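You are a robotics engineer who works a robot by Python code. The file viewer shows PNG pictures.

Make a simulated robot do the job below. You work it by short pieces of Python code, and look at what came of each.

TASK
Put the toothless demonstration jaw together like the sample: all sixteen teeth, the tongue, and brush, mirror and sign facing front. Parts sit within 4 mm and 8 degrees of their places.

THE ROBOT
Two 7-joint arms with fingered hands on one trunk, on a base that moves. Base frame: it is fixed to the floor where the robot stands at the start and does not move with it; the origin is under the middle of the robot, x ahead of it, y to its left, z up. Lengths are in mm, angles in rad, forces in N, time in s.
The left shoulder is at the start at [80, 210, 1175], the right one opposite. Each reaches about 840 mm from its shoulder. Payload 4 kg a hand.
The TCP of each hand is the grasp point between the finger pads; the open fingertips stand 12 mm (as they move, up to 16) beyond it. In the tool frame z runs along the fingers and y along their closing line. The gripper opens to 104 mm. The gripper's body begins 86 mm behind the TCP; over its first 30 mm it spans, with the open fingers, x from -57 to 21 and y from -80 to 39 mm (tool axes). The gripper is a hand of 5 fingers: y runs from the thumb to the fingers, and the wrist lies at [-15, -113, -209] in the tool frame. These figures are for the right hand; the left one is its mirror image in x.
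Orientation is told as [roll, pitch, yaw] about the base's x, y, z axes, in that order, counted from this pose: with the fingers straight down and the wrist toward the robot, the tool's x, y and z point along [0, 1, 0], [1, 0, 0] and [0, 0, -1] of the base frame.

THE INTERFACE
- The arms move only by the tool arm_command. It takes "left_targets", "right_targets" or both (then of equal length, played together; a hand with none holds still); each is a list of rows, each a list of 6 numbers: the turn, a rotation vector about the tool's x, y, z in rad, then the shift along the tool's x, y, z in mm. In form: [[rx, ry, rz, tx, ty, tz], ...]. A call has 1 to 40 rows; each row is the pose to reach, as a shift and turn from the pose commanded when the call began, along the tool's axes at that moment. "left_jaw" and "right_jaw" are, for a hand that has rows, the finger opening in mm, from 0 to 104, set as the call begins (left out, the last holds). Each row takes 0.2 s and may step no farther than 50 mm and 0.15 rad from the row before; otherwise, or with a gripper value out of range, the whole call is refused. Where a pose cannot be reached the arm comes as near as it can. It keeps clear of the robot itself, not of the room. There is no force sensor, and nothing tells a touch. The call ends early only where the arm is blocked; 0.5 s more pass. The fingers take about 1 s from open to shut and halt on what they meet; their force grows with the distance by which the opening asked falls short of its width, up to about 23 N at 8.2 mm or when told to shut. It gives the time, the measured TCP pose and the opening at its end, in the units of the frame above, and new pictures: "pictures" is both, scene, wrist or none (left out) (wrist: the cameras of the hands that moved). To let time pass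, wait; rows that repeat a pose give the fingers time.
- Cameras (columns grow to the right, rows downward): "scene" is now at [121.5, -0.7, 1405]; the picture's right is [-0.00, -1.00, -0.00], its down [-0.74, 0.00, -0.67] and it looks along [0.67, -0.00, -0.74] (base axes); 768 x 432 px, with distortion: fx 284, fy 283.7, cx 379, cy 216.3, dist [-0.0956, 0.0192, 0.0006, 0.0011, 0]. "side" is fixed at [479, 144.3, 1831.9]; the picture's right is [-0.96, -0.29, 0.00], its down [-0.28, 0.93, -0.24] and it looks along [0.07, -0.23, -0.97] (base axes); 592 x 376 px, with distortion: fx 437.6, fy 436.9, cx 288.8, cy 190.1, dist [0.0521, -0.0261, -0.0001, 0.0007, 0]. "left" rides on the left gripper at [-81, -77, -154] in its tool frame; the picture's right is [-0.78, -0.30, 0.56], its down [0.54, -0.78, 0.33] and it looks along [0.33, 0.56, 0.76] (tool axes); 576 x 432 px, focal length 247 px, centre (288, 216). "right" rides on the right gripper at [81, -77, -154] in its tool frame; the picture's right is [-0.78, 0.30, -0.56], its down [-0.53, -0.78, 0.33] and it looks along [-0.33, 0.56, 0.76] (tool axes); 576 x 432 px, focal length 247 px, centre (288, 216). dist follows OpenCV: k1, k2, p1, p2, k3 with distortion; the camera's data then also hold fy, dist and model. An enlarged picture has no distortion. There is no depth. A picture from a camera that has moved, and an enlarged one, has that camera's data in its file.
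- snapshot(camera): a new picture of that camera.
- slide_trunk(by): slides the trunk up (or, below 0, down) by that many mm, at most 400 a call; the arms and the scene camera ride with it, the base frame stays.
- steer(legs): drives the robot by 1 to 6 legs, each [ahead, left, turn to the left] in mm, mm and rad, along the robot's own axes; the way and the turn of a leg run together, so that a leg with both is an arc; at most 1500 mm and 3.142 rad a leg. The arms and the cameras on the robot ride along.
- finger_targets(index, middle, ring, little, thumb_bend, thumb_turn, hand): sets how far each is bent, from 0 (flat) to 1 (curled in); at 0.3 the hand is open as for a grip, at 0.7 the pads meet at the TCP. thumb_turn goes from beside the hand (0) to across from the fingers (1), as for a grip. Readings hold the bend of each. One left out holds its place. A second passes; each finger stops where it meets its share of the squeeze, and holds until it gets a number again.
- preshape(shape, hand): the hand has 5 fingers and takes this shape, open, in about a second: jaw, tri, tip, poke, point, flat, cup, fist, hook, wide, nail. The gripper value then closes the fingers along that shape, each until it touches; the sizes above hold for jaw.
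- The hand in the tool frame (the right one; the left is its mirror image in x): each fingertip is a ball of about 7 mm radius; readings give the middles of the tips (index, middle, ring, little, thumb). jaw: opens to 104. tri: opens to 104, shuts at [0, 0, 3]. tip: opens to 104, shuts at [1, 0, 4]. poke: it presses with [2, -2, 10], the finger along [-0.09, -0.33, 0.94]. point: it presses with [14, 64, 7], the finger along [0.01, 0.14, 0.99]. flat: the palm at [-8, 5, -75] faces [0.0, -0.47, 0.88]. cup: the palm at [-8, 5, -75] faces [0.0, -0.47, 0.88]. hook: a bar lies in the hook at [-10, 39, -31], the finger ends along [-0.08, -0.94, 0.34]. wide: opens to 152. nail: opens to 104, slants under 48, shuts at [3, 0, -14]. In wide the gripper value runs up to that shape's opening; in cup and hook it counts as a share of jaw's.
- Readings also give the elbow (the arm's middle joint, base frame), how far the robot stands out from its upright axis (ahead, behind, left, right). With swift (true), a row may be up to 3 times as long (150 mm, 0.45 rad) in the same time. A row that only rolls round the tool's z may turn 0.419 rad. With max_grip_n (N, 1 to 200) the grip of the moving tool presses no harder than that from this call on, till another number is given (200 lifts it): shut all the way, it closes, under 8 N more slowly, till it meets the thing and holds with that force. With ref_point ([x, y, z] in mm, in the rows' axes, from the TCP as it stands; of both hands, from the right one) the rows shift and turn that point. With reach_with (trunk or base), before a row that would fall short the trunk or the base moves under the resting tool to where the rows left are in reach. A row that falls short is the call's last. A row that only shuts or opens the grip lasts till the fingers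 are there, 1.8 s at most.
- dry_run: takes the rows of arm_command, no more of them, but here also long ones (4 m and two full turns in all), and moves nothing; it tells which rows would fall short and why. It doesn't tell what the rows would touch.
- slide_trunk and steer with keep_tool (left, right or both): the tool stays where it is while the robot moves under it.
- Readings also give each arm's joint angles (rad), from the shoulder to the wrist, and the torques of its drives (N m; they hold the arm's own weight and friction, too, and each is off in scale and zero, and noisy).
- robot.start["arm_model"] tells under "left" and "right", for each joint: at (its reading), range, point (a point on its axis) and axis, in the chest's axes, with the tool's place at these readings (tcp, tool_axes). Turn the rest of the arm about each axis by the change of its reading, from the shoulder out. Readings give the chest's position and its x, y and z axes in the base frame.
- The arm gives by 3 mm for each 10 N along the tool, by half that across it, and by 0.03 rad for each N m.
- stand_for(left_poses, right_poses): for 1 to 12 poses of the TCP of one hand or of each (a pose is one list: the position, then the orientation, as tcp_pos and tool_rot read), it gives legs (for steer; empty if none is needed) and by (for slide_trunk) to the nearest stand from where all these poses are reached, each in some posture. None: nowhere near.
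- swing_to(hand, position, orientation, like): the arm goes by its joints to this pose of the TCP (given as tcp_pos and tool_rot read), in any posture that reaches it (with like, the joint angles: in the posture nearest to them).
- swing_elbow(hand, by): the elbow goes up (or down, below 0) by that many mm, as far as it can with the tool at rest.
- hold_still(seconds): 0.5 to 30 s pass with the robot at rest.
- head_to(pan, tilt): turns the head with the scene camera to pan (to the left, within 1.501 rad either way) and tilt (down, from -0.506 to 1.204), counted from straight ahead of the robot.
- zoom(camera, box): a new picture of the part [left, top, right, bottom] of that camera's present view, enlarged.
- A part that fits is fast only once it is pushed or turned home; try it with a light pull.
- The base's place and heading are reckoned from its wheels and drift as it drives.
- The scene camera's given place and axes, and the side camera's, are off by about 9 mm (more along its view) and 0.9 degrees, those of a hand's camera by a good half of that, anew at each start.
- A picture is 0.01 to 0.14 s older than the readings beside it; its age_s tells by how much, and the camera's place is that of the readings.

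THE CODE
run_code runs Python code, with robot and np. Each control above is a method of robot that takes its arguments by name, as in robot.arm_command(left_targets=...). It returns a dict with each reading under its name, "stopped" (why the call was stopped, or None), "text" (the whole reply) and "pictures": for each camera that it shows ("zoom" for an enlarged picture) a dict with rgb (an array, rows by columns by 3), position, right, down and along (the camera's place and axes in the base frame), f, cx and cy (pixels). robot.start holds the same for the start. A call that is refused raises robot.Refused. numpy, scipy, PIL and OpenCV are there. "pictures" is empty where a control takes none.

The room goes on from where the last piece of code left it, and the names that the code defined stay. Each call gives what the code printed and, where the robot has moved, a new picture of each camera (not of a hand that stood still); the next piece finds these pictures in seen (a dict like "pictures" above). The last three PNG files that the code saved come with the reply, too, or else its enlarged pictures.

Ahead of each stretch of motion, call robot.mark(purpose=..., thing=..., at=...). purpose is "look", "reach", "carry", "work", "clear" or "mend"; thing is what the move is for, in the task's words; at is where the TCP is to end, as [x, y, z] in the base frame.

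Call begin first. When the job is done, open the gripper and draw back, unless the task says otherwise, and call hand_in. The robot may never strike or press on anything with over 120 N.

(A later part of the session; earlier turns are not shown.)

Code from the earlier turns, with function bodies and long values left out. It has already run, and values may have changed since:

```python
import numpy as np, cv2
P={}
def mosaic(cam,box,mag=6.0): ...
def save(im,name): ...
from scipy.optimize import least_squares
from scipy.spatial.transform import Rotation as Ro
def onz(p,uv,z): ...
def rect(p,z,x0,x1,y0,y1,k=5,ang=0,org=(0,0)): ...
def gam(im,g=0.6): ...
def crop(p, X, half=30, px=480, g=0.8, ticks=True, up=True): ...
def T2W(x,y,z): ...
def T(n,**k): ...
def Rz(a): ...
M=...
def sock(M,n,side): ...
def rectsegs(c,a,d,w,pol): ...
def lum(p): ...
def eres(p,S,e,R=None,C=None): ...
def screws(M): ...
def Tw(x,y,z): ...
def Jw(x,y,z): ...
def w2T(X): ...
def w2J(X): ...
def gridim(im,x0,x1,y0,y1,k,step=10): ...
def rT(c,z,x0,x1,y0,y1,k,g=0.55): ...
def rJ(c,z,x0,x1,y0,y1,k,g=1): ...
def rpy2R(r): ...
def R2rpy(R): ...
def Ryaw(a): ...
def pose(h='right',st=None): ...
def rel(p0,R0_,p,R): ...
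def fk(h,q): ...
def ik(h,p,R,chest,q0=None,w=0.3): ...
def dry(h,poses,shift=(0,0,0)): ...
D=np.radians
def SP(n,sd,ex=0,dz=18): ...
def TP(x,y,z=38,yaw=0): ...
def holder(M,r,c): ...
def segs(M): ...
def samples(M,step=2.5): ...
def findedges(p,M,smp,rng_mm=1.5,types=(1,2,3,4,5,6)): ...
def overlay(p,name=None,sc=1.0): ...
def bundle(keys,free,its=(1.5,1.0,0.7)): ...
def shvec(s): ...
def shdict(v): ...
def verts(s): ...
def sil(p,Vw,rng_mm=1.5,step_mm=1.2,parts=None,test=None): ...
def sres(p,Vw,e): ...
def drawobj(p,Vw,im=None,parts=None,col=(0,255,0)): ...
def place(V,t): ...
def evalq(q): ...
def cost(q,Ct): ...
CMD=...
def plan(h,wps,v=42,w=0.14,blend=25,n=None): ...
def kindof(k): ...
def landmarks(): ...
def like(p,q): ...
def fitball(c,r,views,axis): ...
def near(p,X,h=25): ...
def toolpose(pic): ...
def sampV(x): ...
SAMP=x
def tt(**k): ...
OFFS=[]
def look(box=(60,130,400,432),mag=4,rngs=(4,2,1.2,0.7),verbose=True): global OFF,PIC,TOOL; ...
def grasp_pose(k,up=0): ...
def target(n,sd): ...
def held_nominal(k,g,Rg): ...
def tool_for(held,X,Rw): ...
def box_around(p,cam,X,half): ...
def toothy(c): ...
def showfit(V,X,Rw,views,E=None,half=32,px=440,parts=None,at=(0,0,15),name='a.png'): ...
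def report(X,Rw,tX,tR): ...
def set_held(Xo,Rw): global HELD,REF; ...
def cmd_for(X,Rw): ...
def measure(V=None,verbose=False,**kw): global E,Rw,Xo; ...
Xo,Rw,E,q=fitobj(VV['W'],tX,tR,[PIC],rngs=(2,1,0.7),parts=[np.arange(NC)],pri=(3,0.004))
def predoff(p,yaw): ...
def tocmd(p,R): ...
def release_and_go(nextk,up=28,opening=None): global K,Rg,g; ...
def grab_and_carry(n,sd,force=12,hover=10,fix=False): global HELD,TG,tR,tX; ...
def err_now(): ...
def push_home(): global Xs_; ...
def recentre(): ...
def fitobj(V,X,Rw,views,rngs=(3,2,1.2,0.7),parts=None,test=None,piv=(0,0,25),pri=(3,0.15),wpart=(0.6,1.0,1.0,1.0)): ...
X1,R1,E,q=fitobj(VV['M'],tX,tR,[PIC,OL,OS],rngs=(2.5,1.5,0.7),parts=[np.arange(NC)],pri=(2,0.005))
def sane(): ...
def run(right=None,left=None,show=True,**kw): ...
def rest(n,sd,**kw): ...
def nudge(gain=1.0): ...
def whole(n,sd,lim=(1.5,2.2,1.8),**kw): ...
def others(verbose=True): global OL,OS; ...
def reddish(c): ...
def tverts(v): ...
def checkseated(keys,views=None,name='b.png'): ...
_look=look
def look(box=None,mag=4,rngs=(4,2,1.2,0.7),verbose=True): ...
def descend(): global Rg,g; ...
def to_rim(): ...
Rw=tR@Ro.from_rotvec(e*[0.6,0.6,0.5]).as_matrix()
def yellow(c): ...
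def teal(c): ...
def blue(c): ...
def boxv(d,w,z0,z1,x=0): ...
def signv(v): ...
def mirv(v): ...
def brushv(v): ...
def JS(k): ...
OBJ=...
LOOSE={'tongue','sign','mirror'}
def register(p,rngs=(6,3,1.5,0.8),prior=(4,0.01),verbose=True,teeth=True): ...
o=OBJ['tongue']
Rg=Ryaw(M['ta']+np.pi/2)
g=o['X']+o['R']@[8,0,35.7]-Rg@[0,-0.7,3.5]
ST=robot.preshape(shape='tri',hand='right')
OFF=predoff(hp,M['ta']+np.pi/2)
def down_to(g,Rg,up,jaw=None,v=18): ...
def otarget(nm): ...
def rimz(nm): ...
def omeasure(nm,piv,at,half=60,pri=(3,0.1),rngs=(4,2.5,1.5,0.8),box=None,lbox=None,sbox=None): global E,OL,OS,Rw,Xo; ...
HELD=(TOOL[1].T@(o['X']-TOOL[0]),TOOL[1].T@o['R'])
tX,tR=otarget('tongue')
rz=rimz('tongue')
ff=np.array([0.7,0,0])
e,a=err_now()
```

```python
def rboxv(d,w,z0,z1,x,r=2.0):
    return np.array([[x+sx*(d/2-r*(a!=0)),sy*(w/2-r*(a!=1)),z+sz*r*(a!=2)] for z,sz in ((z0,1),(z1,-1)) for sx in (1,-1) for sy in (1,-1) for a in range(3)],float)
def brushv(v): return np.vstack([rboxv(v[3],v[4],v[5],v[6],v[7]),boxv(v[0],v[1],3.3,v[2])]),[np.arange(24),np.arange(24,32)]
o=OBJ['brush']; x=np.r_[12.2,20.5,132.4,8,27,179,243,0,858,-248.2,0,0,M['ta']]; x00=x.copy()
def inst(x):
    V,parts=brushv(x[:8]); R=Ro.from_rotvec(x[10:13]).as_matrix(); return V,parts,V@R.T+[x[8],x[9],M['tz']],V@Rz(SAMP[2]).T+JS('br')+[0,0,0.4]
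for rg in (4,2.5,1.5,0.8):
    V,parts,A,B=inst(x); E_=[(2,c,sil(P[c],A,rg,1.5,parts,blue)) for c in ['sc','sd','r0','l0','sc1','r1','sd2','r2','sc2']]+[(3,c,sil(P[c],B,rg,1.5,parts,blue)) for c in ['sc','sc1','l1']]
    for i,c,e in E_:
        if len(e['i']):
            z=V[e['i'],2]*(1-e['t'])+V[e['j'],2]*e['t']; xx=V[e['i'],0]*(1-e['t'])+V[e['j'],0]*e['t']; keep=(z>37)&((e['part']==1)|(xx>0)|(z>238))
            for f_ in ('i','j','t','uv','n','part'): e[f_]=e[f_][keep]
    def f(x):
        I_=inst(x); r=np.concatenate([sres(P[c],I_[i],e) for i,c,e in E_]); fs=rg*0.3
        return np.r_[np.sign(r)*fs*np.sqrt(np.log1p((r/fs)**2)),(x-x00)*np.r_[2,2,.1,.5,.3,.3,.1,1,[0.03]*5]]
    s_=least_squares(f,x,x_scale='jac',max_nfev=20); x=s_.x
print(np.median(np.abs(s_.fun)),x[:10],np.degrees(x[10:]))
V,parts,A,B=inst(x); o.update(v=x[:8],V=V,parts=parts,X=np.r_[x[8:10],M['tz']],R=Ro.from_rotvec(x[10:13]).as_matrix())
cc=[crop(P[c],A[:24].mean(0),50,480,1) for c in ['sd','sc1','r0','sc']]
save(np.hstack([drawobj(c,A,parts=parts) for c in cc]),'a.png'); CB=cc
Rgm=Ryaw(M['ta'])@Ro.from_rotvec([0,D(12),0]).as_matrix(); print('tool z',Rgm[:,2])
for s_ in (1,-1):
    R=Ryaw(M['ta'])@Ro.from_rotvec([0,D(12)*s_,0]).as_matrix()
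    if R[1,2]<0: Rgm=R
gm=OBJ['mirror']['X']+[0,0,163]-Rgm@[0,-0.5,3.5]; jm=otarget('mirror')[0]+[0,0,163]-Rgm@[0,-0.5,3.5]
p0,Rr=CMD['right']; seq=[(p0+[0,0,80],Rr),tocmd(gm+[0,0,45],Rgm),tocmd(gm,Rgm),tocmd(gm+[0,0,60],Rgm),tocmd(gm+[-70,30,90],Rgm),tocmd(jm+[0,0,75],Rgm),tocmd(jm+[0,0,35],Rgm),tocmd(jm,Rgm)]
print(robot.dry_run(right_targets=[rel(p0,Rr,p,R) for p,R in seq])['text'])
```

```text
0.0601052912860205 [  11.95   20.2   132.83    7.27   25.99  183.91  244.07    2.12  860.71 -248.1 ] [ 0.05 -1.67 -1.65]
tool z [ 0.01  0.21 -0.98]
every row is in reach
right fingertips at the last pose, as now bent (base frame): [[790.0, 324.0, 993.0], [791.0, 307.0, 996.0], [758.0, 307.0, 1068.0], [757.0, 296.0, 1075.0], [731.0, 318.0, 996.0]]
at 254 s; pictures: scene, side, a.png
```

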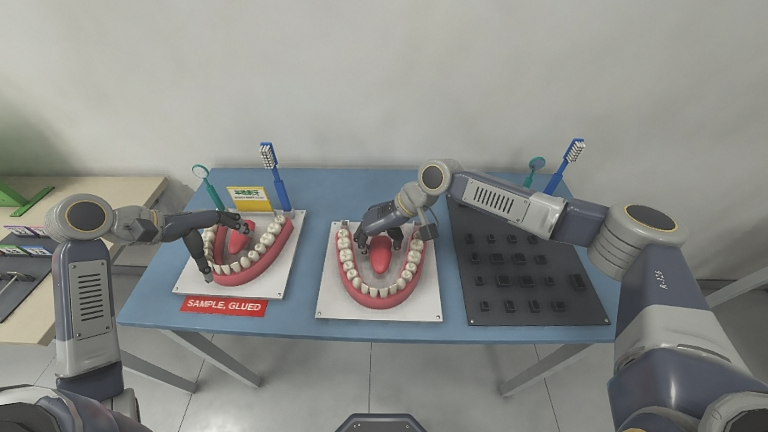

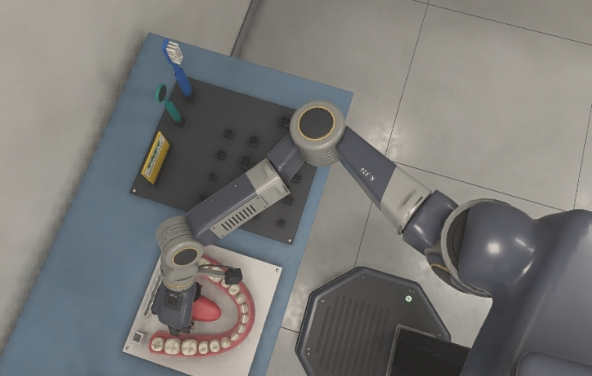

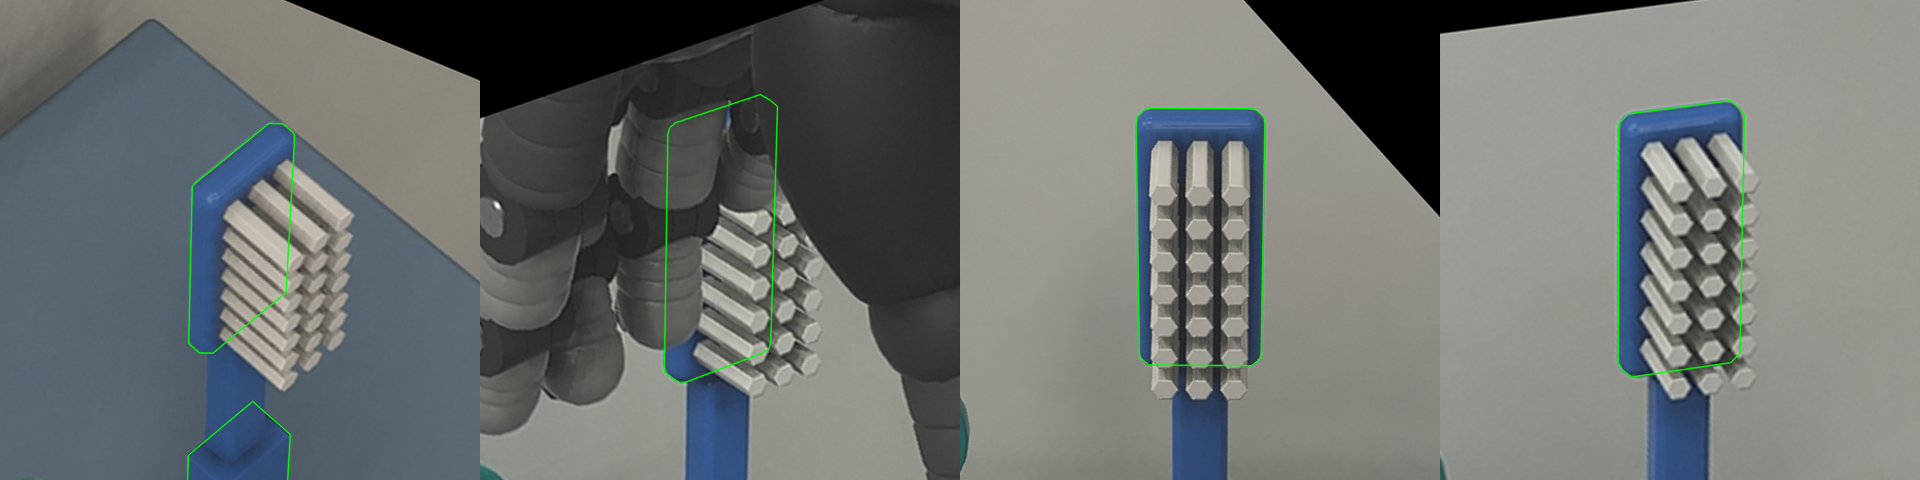

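```python
OBJ['tongue'].update(X=tX.copy(),R=tR.copy()); LOOSE.add('brush')
c0,R_=CMD['right']; g,Rg=gm,Rgm; hp,hR=tocmd(g+[0,0,42],Rg)
robot.mark(purpose='clear',thing='tongue',at=list(c0+[0,0,50]))
run(right=[CMD['right']],right_jaw=62,show=False)
robot.mark(purpose='reach',thing='mirror',at=list(hp-[0,0,42]))
run(right=plan('right',[(c0+[0,0,35],R_),(c0+[0,0,95],R_),(hp+[-15,70,28],hR),(hp+[0,0,22],hR),(hp,hR)],v=[25,40,48,32,22],blend=[5,30,50,15]))
look((0,0,440,432),rngs=(8,5,3,1.5,0.7)); print('hover error',TOOL[0]-g-[0,0,42],ST['right_fingertips'])
o=OBJ['mirror']; others(False); ot=OBJ['tongue']
Xt,Rt_,E_,q=fitobj(ot['V'],tX,tR,[OL,OS],parts=ot['parts'][:1],test=reddish,piv=(8,0,35),pri=(3,0.05)); report(Xt,Rt_,tX,tR)
OS2=mosaic('scene',[500,110,628,200]); OS2['R'],OS2['C']=OS['R'],OS['C']
save(np.hstack([drawobj(crop(p,g+[0,-20,25],85,640,1),o['V']@o['R'].T+o['X'],parts=o['parts']) for p in (PIC,OS2)]),'a.png')
```

```text
right 19 rows t 259.4 cmd [ 854.78 -172.65 1033.95] read-cmd [-0.68  1.45 -0.85] [0.2  0.17 0.28] gap 62.6 tips [9.2, 37.9, 4.3] [1.5, -38.9, 3.3] margin 0.45 elbow [446.2, -207.9, 1224.7]
reg right [ 0 41  0  0 34  0] 155 med 0.21 inl 0.98 [ 6.   -4.7  -1.71] [ 0.12  0.02 -0.03]
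TCP [ 865.04 -175.94 1025.83] off [10.26 -3.29 -8.12] rot err deg [ 0.12  0.02 -0.03]
hover error [2.27 0.44 2.32] [[9.2, 37.9, 4.3], [-9.5, 38.4, 3.7], [-25.3, -6.6, -55.7], [-35.5, -8.7, -60.6], [1.5, -38.9, 3.3]]
root vs seat (socket axes) [0.12 0.35 0.5 ] tilt/turn deg [ 1.72  0.13 -0.35]
at 259 s; pictures: scene, right, side, a.png
```

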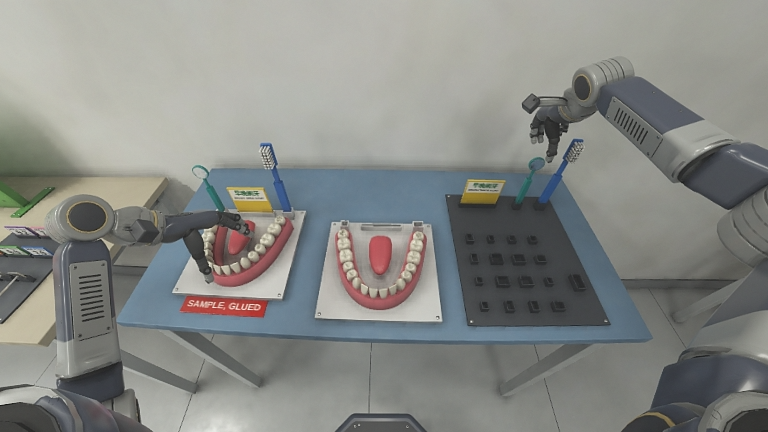

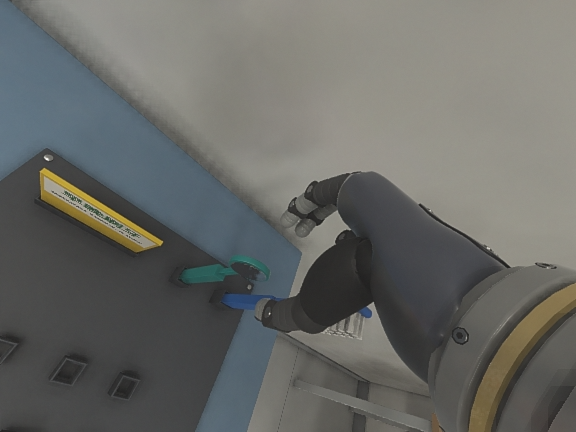

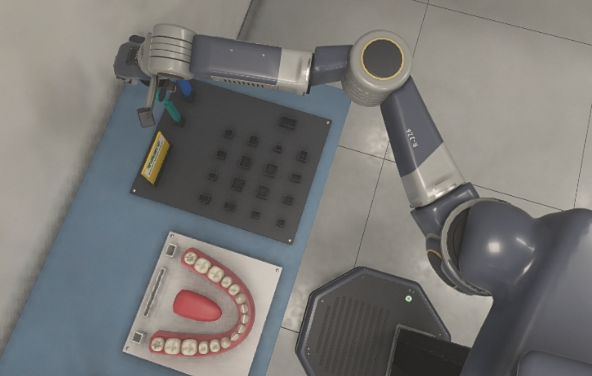

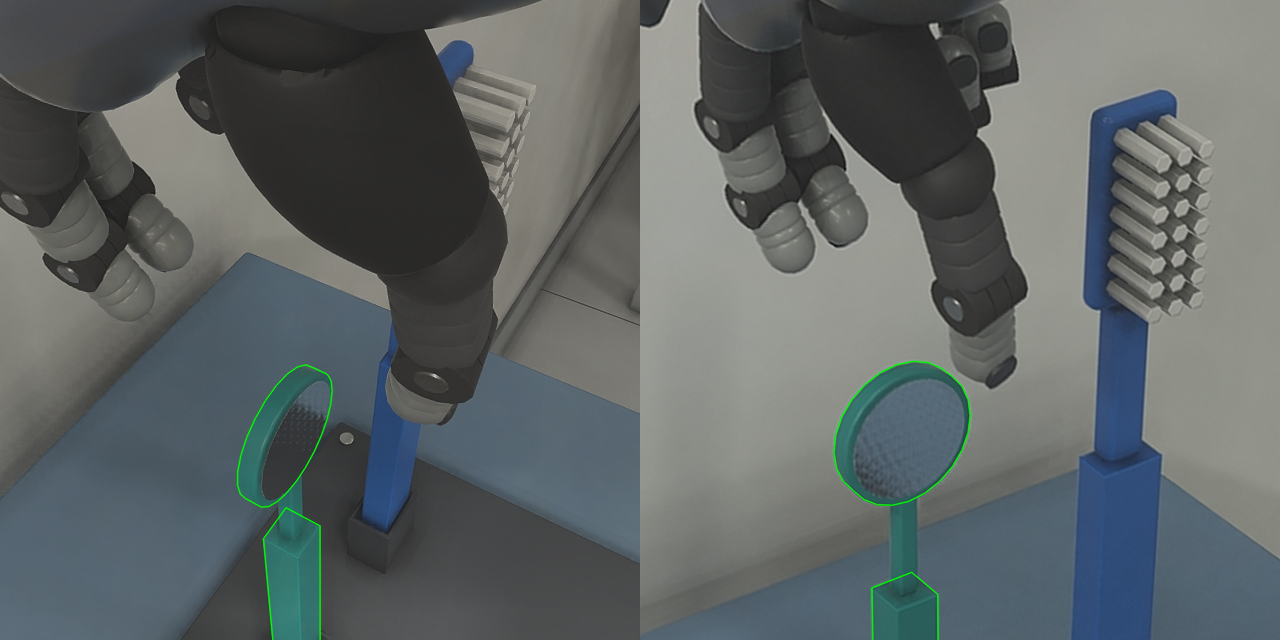

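```python
_look2=look
def look(box=None,mag=4,rngs=(4,2,1.2,0.7),verbose=True):
    if box is None: box=(0,0,440,432)
    return _look(box,mag,rngs,verbose)
down_to(g,Rg,42,26)
OS2=mosaic('scene',[500,110,628,200]); OS2['R'],OS2['C']=OS['R'],OS['C']
save(np.hstack([drawobj(crop(p,g+[0,-20,15],70,560,1),o['V']@o['R'].T+o['X'],parts=o['parts']) for p in (PIC,OS2)]),'a.png')
```

```text
right 4 rows t 260.6 cmd [ 853.72 -172.92  990.56] read-cmd [-3.02 -0.98 -0.26] [0.33 0.19 0.25] gap 27.3 tips [7.5, 18.6, 2.7] [0.3, -20.0, 3.2] margin 0.52 elbow [445.3, -213.4, 1203.7]
reg right [ 0 39  0  0 32  0] 146 med 0.19 inl 0.96 [-1.32 -2.03  0.77] [ 0.25 -0.02 -0.04]
TCP [ 862.63 -177.66  982.72] off [ 8.91 -4.75 -7.84] rot err deg [ 0.25 -0.02 -0.04]
grasp error (tool axes) [-1.51 -0.11 -0.91] [[7.5, 18.6, 2.7], [-9.3, 18.4, 3.0], [-25.8, -6.7, -56.1], [-37.0, -8.0, -62.1], [0.3, -20.0, 3.2]]
at 261 s; pictures: scene, right, side, a.png
```

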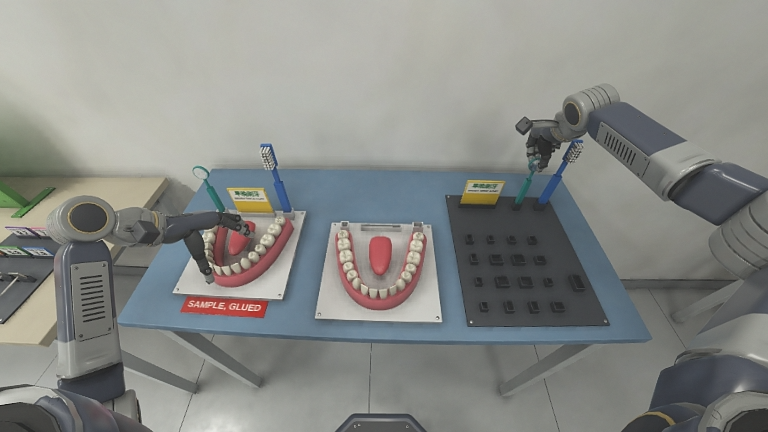

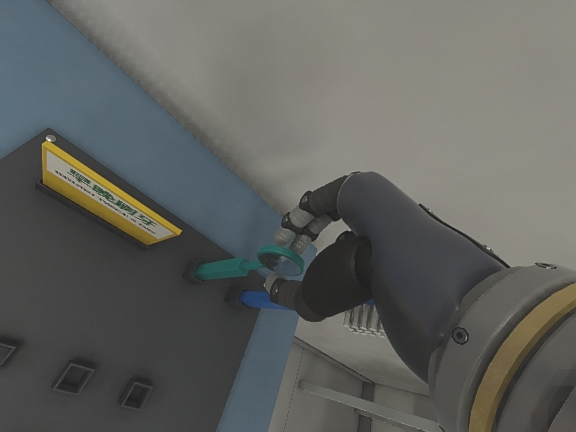

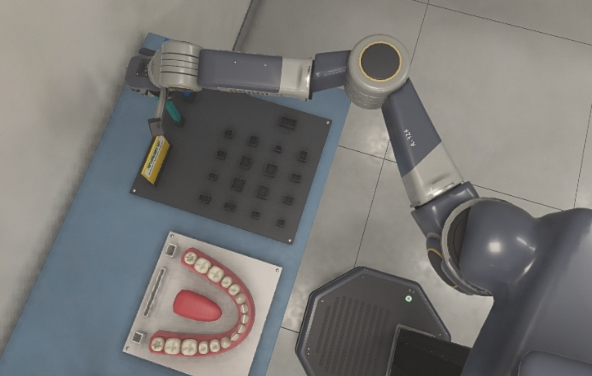

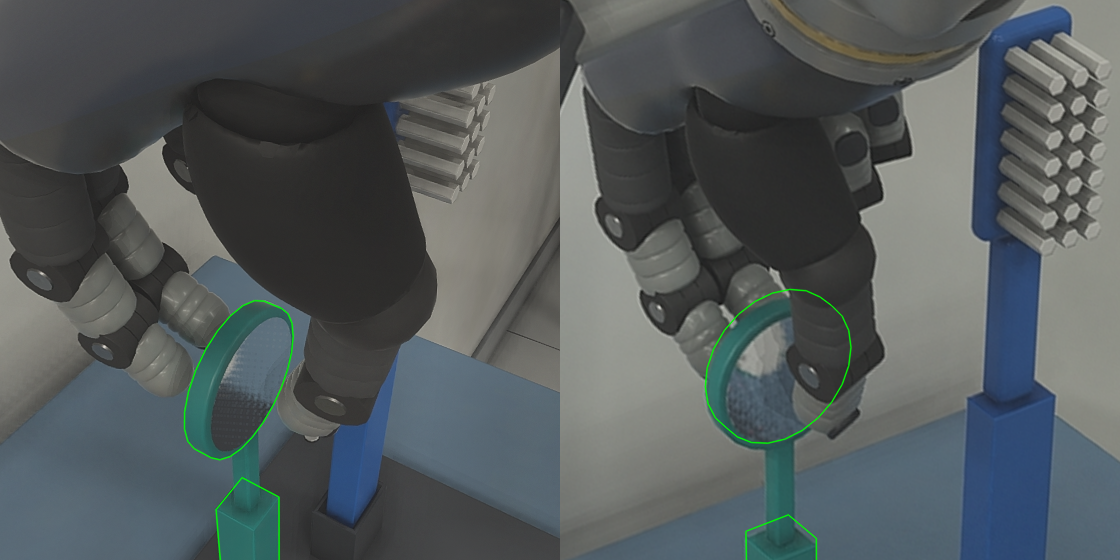

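```python
nm='mirror'; o=OBJ[nm]; HELD=(TOOL[1].T@(o['X']-TOOL[0]),TOOL[1].T@o['R']); LOOSE.discard(nm); tX,tR=otarget(nm)
run(right=[CMD['right']],right_jaw=0,max_grip_n=14)
c0,R_=CMD['right']; robot.mark(purpose='carry',thing=nm,at=list(tocmd(*tool_for(HELD,tX,tR))[0]))
run(right=plan('right',[(c0+[0,0,55],R_)],v=18))
def traymeasure(nm,piv,at,half):
    global Xo,Rw,E,OS2
    o=OBJ[nm]; look(rngs=(5,3,1.5,0.7))
    OS2=mosaic('scene',[440,105,640,260]); OS2['R'],OS2['C']=OS['R'].copy(),OS['C'].copy(); register(OS2,(3,2,1.2,0.7),prior=(2,0.004))
    Xo,Rw,E,q=fitobj(o['V'],TOOL[0]+TOOL[1]@HELD[0],TOOL[1]@HELD[1],[PIC,OS2],rngs=(12,8,4,2,0.8),parts=o['parts'],test=o['test'],piv=piv,pri=(3,0.1),wpart=(0.6,1))
    print('fit %.2f'%q[0],q[1],q[2],[np.bincount(e['part'],minlength=2).tolist() for e in E],'slip in hand',TOOL[1].T@(Xo-TOOL[0])-HELD[0],np.degrees(Ro.from_matrix(TOOL[1].T@Rw@HELD[1].T).as_rotvec()))
    showfit(o['V'],Xo,Rw,[PIC,OS2],E,half=half,px=640,parts=o['parts'],at=at)
traymeasure(nm,(0,0,163),(0,0,95),110); print(ST['right_fingertips'])
```

```text
right 1 rows t 262.1 cmd [ 853.72 -172.92  990.56] read-cmd [-3.02 -1.08 -0.16] [0.33 0.19 0.25] gap 1.2 tips [8.7, 8.8, 3.6] [1.5, -7.8, 3.8] margin 0.52 elbow [445.3, -213.4, 1203.7]
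right 5 rows t 263.6 cmd [ 853.72 -172.92 1045.56] read-cmd [-0.52  0.62  1.74] [0.33 0.19 0.25] gap 0.2 tips [9.1, 8.2, 3.4] [0.7, -9.3, 4.0] margin 0.42 elbow [447.8, -210.0, 1232.4]
reg right [ 0 40  0  0 36  0] 115 med 0.18 inl 0.98 [0.45 0.69 3.47] [0.25 0.03 0.01]
TCP [ 863.03 -176.34 1040.64] off [ 9.3  -3.43 -4.92] rot err deg [0.25 0.03 0.01]
reg scene [  0  34  18   0 114   0] 196 med 0.12 inl 0.95 [-0.07  0.26  1.11] [-0.06 -0.03 -0.01]
fit 0.07 [0.06 0.05 0.06] [0.02 0.02 0.16] [[68, 158], [82, 263]] slip in hand [ 4.11 -4.72  0.17] [2.73 1.41 4.35]
[[9.1, 8.2, 3.4], [-8.3, 5.6, 4.0], [-24.9, -5.6, -65.8], [-36.9, -5.1, -70.0], [0.7, -9.3, 4.0]]
at 264 s; pictures: scene, right, side, a.png
```

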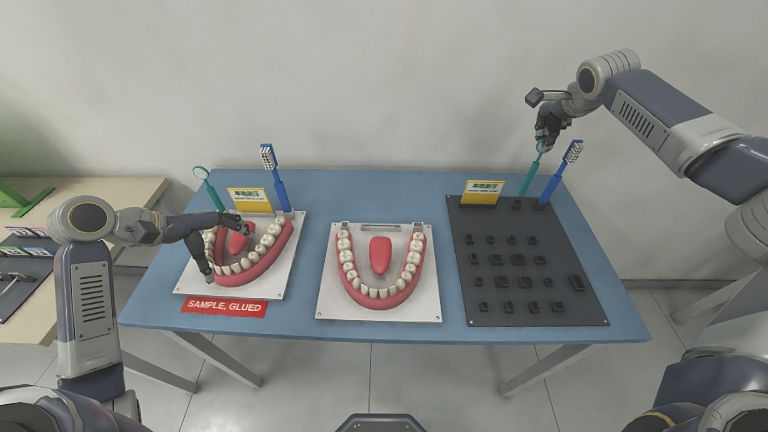

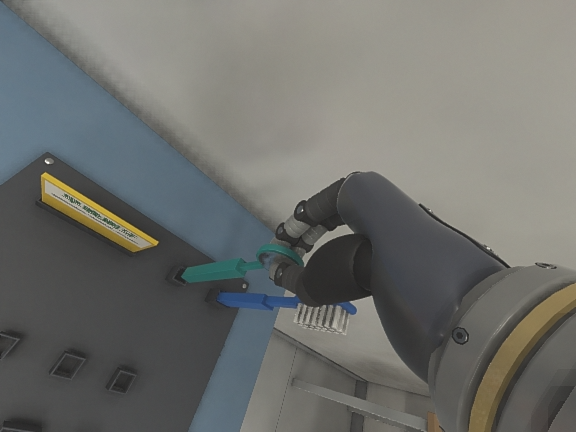

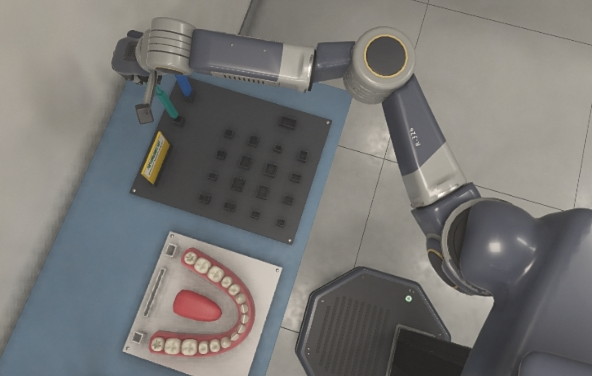

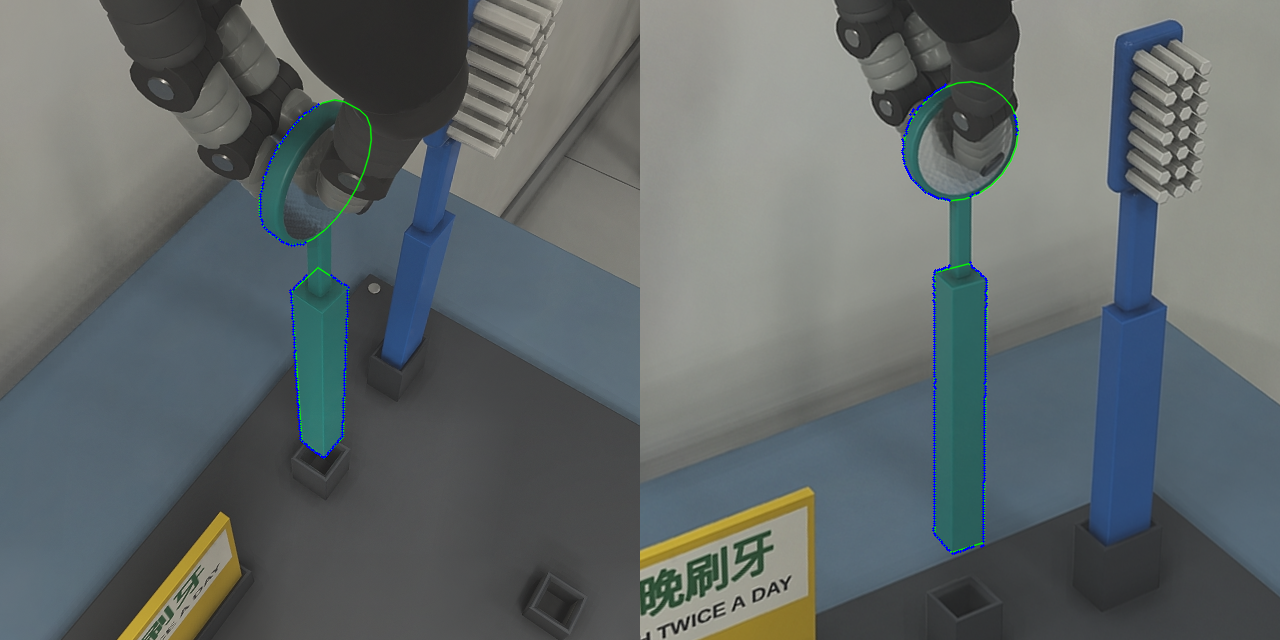

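```python
set_held(Xo,Rw); c0,R_=CMD['right']; rz=rimz(nm)
hp,hR=tocmd(*tool_for(HELD,tX+[0,0,rz+13],tR)); hR=tool_for(HELD,tX,tR)[1]
run(right=plan('right',[(c0+[-62,30,18],R_),(hp+[8,-60,30],hR),(hp+[0,0,24],hR),(hp,hR)],v=[26,38,24,14],blend=[35,30,12]))
omeasure(nm,(0,0,163),(0,0,45),half=65,rngs=(10,6,3,1.5,0.8),box=(0,60,440,432),lbox=[250,0,560,180],sbox=[300,140,450,325])
```

```text
right 19 rows t 268.5 cmd [ 764.37  316.16 1040.41] read-cmd [-2.57 -0.06 -0.61] [ 0.07  0.09 -0.19] gap 0.2 tips [8.5, 8.8, 3.6] [0.4, -8.0, 3.0] margin 0.42 elbow [535.4, 64.7, 1195.2]
off [ 5.46 -2.38 -4.56] [ 0.35 -0.02 -0.1 ]
fit 0.08 [0.05 0.03 0.04] [0.01 0.02 0.14] [[11, 9], [0, 240], [87, 221]]
root vs seat (socket axes) [-2.17 -4.24 45.38] tilt/turn deg [-2.37  0.5  -2.15]
rim at 27.396990477473445 slip in hand [-0.86 -1.23  0.82] [ 1.17 -2.73  1.74]
at 268 s; pictures: scene, right, side, a.png
```

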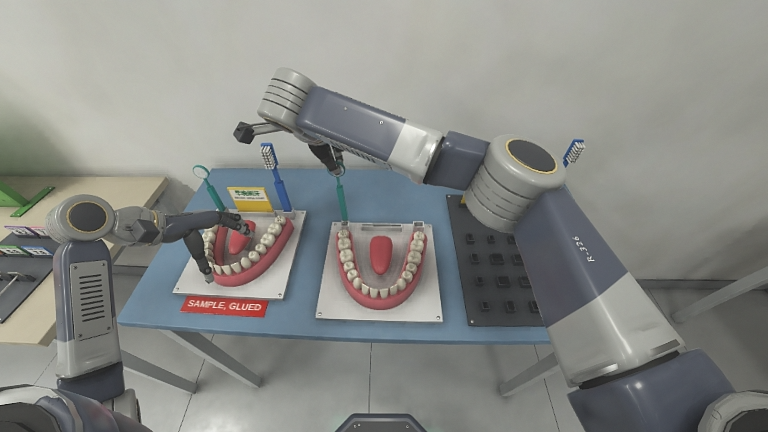

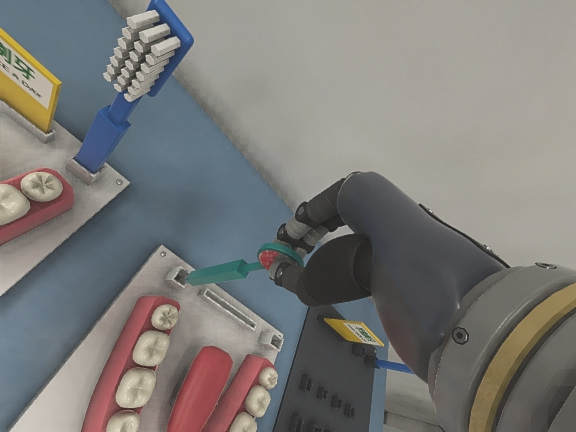

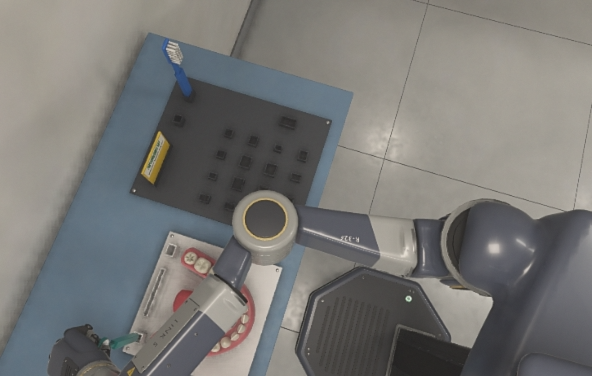

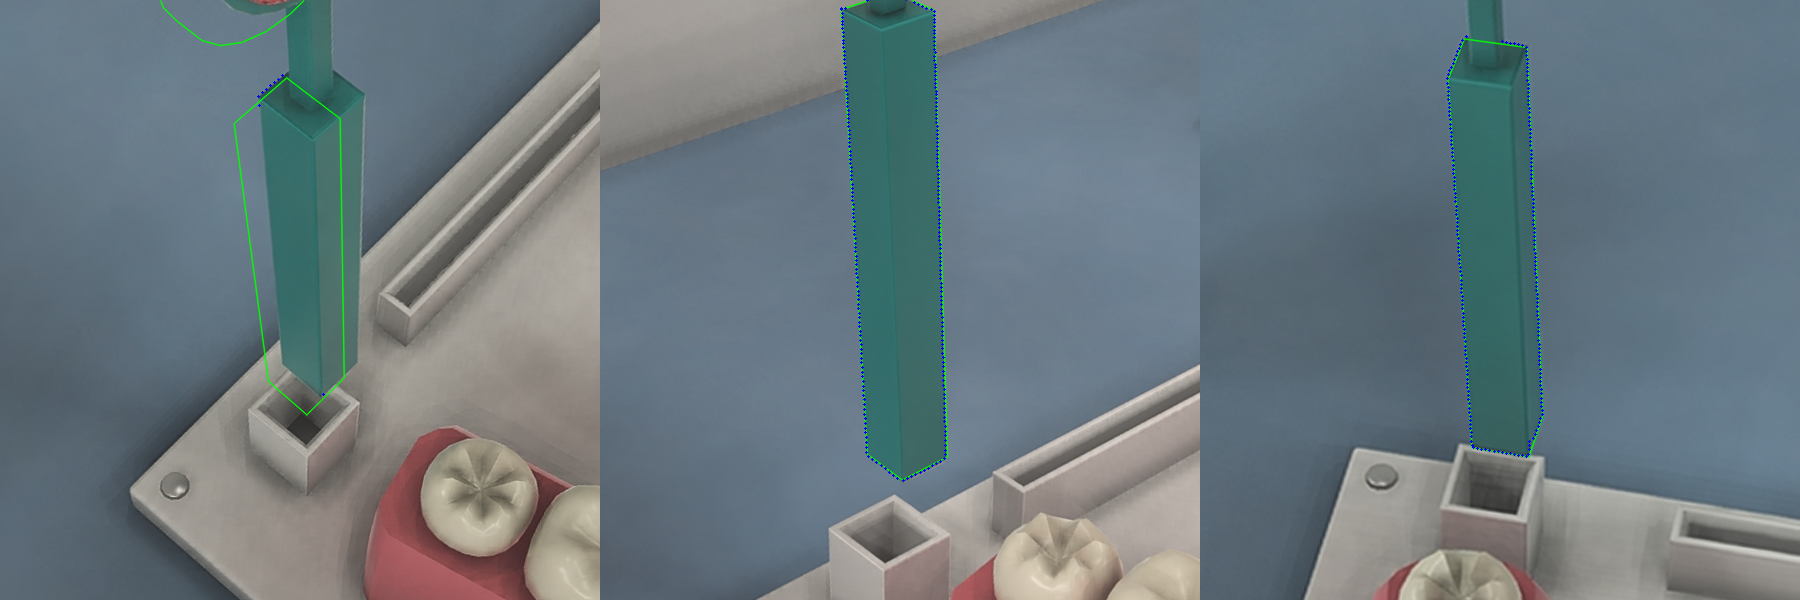

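```python
OFFS.pop(); OFF=np.array([7.,4.5,-5.5])
_HELD=HELD
def omeasure(nm,piv,at,half=60,pri=(3,0.1),rngs=(4,2.5,1.5,0.8),box=None,lbox=None,sbox=None,off0=None):
    global Xo,Rw,E,OL,OS,OFF
    if off0 is not None: OFF=np.array(off0,float)
    o=OBJ[nm]; look(box,rngs=(4,2.5,1.5,0.7))
    OL=mosaic('left',lbox or [330,0,560,180]); OL['R'],OL['C']=P['l2']['R'].copy(),P['l2']['C'].copy(); register(OL,(2,1.2,0.7),prior=(1.5,0.003))
    OS=mosaic('scene',sbox or [322,200,450,325]); OS['R'],OS['C']=P['sc2']['R'].copy(),P['sc2']['C'].copy(); register(OS,(3,2,1.2,0.7),prior=(2,0.004))
    Xo,Rw,E,q=fitobj(o['V'],TOOL[0]+TOOL[1]@HELD[0],TOOL[1]@HELD[1],[PIC,OL,OS],rngs=rngs,parts=o['parts'],test=o['test'],piv=piv,pri=pri,wpart=(0.6,1))
    print('fit %.2f'%q[0],q[1],q[2],[np.bincount(e['part'],minlength=2).tolist() for e in E]); report(Xo,Rw,tX,tR); print('rim at %.1f'%rimz(nm),'slip in hand',TOOL[1].T@(Xo-TOOL[0])-HELD[0],np.degrees(Ro.from_matrix(TOOL[1].T@Rw@HELD[1].T).as_rotvec()))
    showfit(o['V'],Xo,Rw,[PIC,OL,OS],E,half=half,px=500,parts=o['parts'],at=at)
MK=dict(half=55,rngs=(8,5,3,1.5,0.8),box=(0,60,440,432),lbox=[250,0,560,180],sbox=[300,140,450,325])
omeasure(nm,(0,0,163),(0,0,30),**MK)
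```

```text
reg right [  1  21  17  28  70 127] 289 med 0.21 inl 0.98 [-1.15 -0.06  0.07] [ 0.04 -0.12 -0.28]
TCP [ 769.96  320.23 1035.11] off [ 5.59  4.08 -5.3 ] rot err deg [ 0.04 -0.12 -0.28]
reg left [  9  10  15  11  37 130] 260 med 0.39 inl 0.93 [ 0.95  0.31 -0.18] [-0.12  0.03 -0.04]
reg scene [ 0  1  6 84  0 86] 318 med 0.25 inl 0.99 [1.03 1.98 4.69] [-0.04  0.08 -0.03]
fit 0.07 [0.04 0.02 0.04] [0.01 0.02 0.12] [[68, 116], [0, 238], [86, 221]]
root vs seat (socket axes) [-2.   -4.17 45.56] tilt/turn deg [-2.31  0.36 -2.1 ]
rim at 27.4 slip in hand [-6.37 -1.74  1.16] [ 1.06 -2.36  1.54]
at 268 s; pictures: a.png
```

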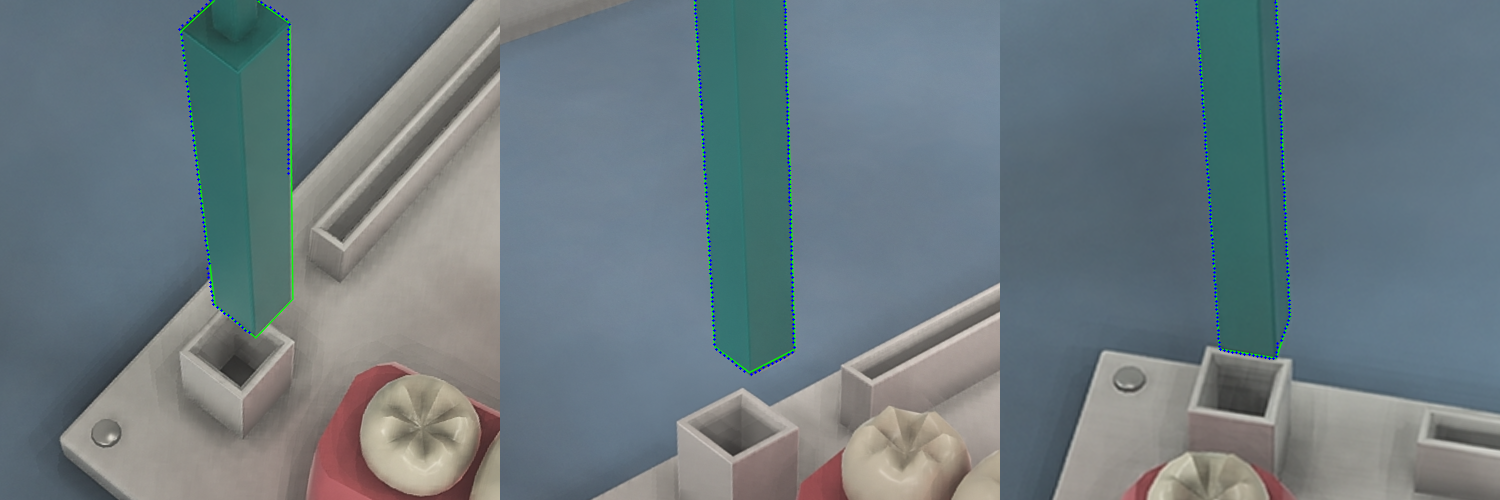

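```python
set_held(Xo,Rw)
run(right=plan('right',[cmd_for(tX+[0.4,0,rz+8],tR),cmd_for(tX+[0.4,0,rz+2],tR)],v=6,w=0.03,blend=3))
omeasure(nm,(0,0,163),(0,0,20),**MK)
```

```text
right 4 rows t 269.6 cmd [ 765.55  313.51 1024.37] read-cmd [-3.05  0.49  0.23] [ 0.18  0.3  -0.08] gap 0.7 tips [8.5, 8.8, 3.6] [1.3, -8.4, 3.2] margin 0.48 elbow [539.2, 46.1, 1178.1]
reg right [  1  23  17  28  48 113] 252 med 0.25 inl 0.98 [ 1.79  0.41 -0.56] [ 0.11  0.01 -0.34]
TCP [ 772.29  317.66 1018.3 ] off [ 6.74  4.15 -6.06] rot err deg [ 0.11  0.01 -0.34]
reg left [ 14  10  15  11  34 116] 259 med 0.36 inl 0.93 [ 1.04  0.25 -0.01] [-0.11  0.04 -0.03]
reg scene [ 0  1  6 84  0 69] 316 med 0.25 inl 0.99 [1.04 1.68 4.68] [-0.02  0.07 -0.02]
fit 0.07 [0.04 0.02 0.04] [0.01 0.02 0.12] [[69, 101], [45, 226], [60, 192]]
root vs seat (socket axes) [ 0.64 -0.32 28.57] tilt/turn deg [-0.05  0.28  0.23]
rim at 27.4 slip in hand [-0.52 -0.62  0.13] [ 0.11 -0.08 -0.32]
at 270 s; pictures: scene, right, side, a.png
```

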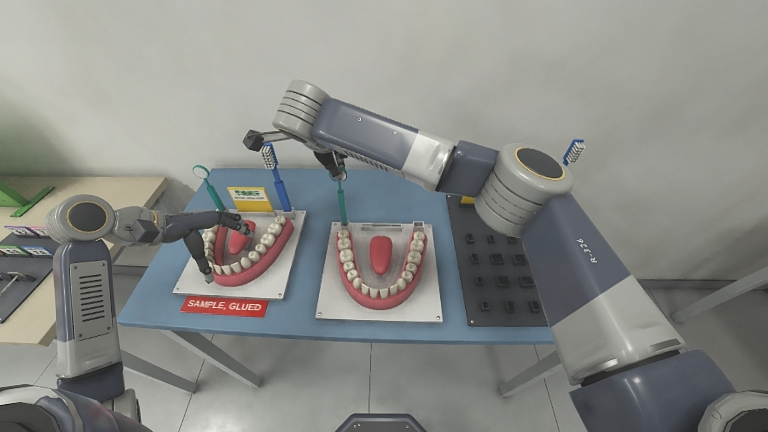

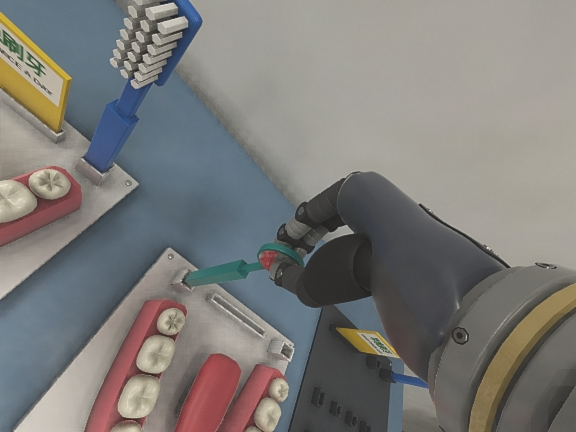

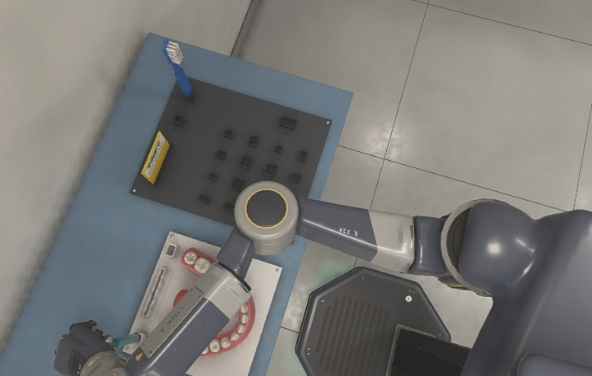

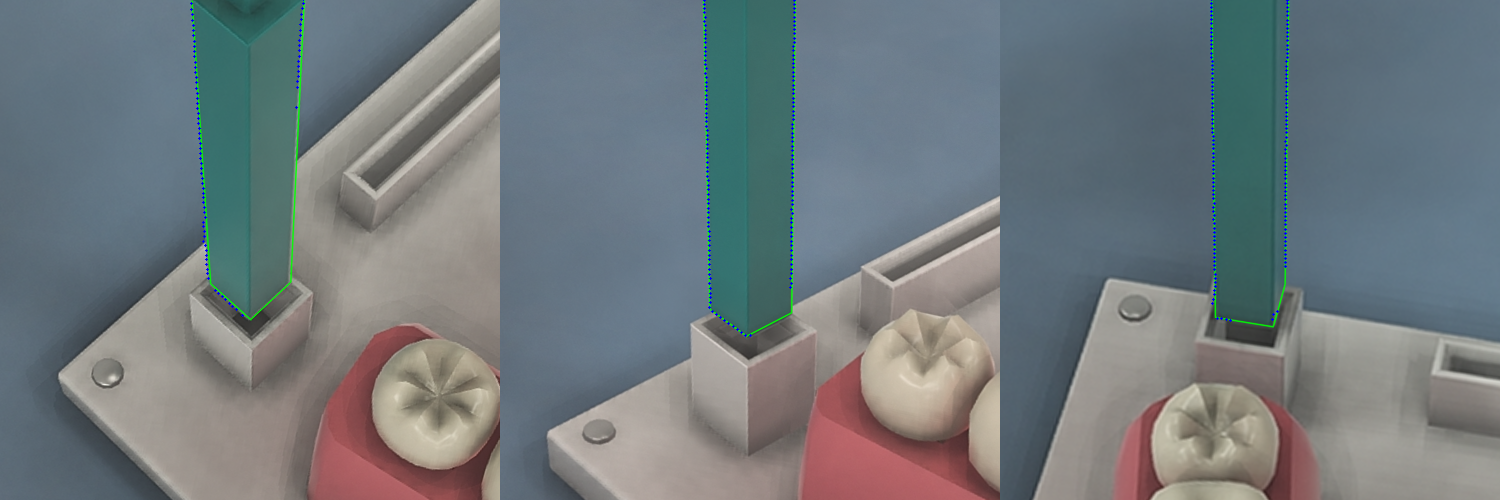

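```python
def enter_and_home(nm,piv,KW,rows=(18,10,4,0.8,-1.0)):
    rz=rimz(nm); set_held(Xo,Rw); robot.mark(purpose='work',thing=nm,at=list(cmd_for(tX,tR)[0]))
    z0=err_now()[0][2]
    run(right=[cmd_for(tX+[0.2,0,z],tR) for z in (max(z0-1.5,rz-0.3),rz-6)],show=False)
    KW=dict(KW,rngs=(4,2,0.8)); omeasure(nm,piv,(0,0,25),**KW); e,a=err_now()
    if np.abs(e[:2]).max()<1.8 and e[2]<rz-3:
        set_held(Xo,Rw)
        run(right=[cmd_for(tX+[0.4,0,z],tR) for z in rows if z<e[2]-2],show=False)
        omeasure(nm,piv,(0,0,40),**KW); print(ST['right_joint torques'])
    else: print('CHECK entry')
enter_and_home(nm,(0,0,163),MK,rows=(13,6,1.5,-0.8))
```

```text
reg right [  1  23  17  28  47 110] 221 med 0.25 inl 0.98 [-0.15  0.42  0.69] [-0.02 -0.17 -0.11]
TCP [ 771.09  318.04 1012.15] off [ 6.81  4.32 -5.04] rot err deg [-0.02 -0.17 -0.11]
reg left [  5  10  15  11  34 114] 261 med 0.36 inl 0.94 [ 1.02  0.21 -0.12] [-0.12  0.03 -0.03]
reg scene [ 0  0  6 84  0 64] 319 med 0.26 inl 0.99 [1.   1.66 4.67] [-0.02  0.07 -0.02]
fit 0.08 [0.04 0.02 0.04] [0.01 0.02 0.12] [[68, 100], [66, 215], [60, 182]]
root vs seat (socket axes) [ 0.21 -0.18 22.52] tilt/turn deg [-0.13 -0.02  0.02]
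rim at 27.4 slip in hand [ 0.04 -0.57 -0.14] [0.2  0.   0.17]
reg right [  0  21  16  28  37 111] 179 med 0.24 inl 0.98 [0.12 0.57 0.14] [-0.13 -0.24 -0.11]
TCP [771.83 317.9  989.63] off [ 7.31  4.37 -4.24] rot err deg [-0.13 -0.24 -0.11]
reg left [  9  10  15  11  35 119] 259 med 0.36 inl 0.93 [ 0.75  0.08 -0.07] [-0.12  0.02 -0.03]
reg scene [ 0  0  4 84  0 66] 319 med 0.25 inl 0.99 [0.62 1.66 5.14] [-0.03  0.06 -0.02]
fit 0.10 [0.04 0.03 0.04] [0.02 0.03 0.14] [[68, 75], [91, 170], [54, 135]]
root vs seat (socket axes) [-0.14 -0.32  0.11] tilt/turn deg [0.   0.3  1.46]
rim at 27.4 slip in hand [ 0.05 -1.23 -0.18] [ 0.07  0.23 -1.49]
[-1.77, 18.81, 4.72, 0.12, -0.95, 0.35, 0.04]
at 271 s; pictures: scene, right, side, a.png
```

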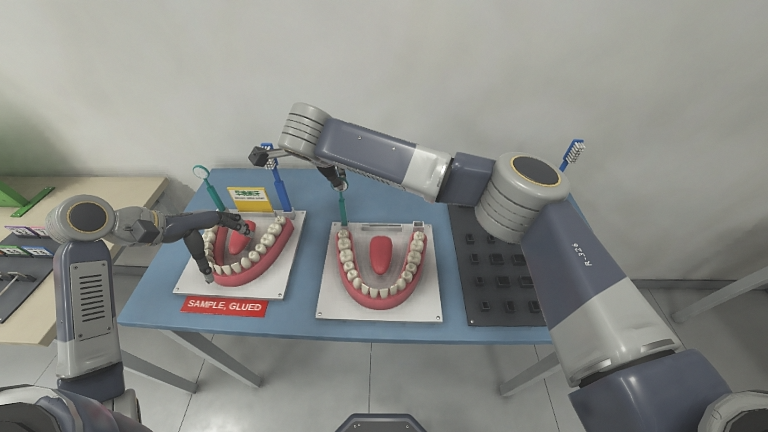

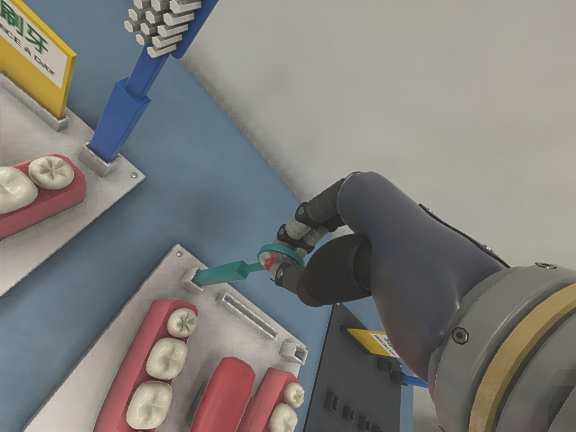

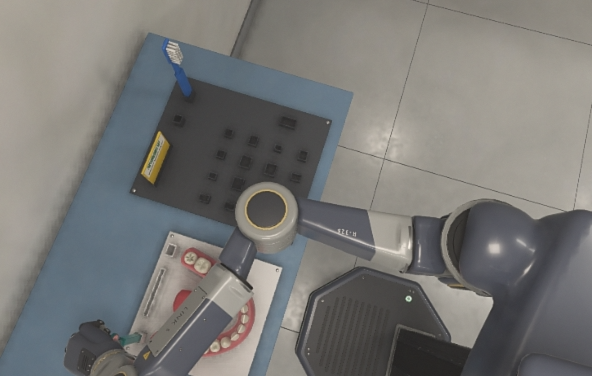

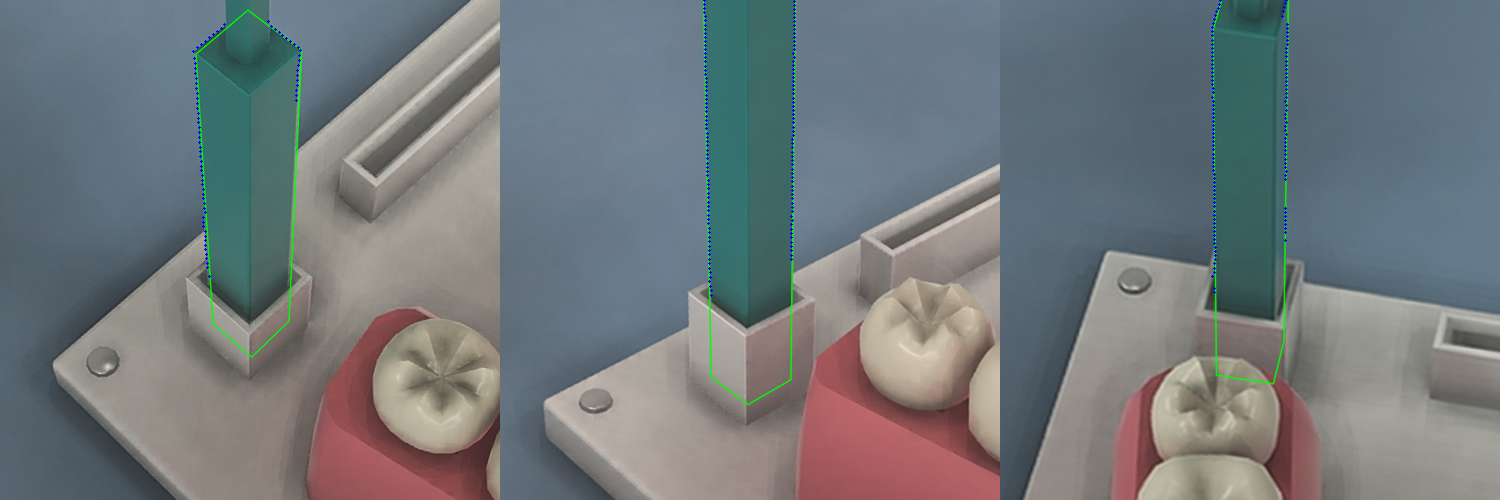

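```python
OBJ['mirror'].update(X=tX.copy(),R=tR.copy())
nm='sign'; o=OBJ[nm]; Rg=Ryaw(M['ta']); g=o['X']+[0,0,83]-Rg@[0,-0.3,3.5]
c0,R_=CMD['right']; hp,hR=tocmd(g+[0,0,44],Rg)
robot.mark(purpose='clear',thing='mirror',at=list(c0+[0,0,40]))
run(right=[CMD['right']],right_jaw=28,show=False)
robot.mark(purpose='reach',thing='sign',at=list(hp-[0,0,44]))
run(right=plan('right',[(c0+[0,0,48],R_),(hp+[0,0,35],hR),(hp,hR)],v=[24,46,24],blend=[20,25]))
OFF=predoff(hp,M['ta']); look(rngs=(6,4,2.5,1.5,0.7)); print('hover error',TOOL[0]-g-[0,0,44])
save(drawobj(crop(PIC,g+[0,0,0],85,640,1),o['V']@o['R'].T+o['X'],parts=o['parts']),'a.png')
```

```text
right 13 rows t 276.1 cmd [852.27 -58.13 953.76] read-cmd [-0.97 -0.67  0.24] [ 0.11 -0.29  0.11] gap 26.2 tips [9.6, 20.0, 4.0] [-0.7, -21.8, 2.9] margin 0.81 elbow [461.9, -186.8, 1113.2]
reg right [ 0 45  0  0 44  0] 68 med 0.14 inl 0.97 [-0.02 -0.96  0.04] [ 0.09 -0.28 -0.21]
TCP [861.17 -61.02 946.03] off [ 8.9  -2.89 -7.73] rot err deg [ 0.09 -0.28 -0.21]
hover error [ 0.49 -1.    0.44]
at 276 s; pictures: scene, right, side, a.png
```

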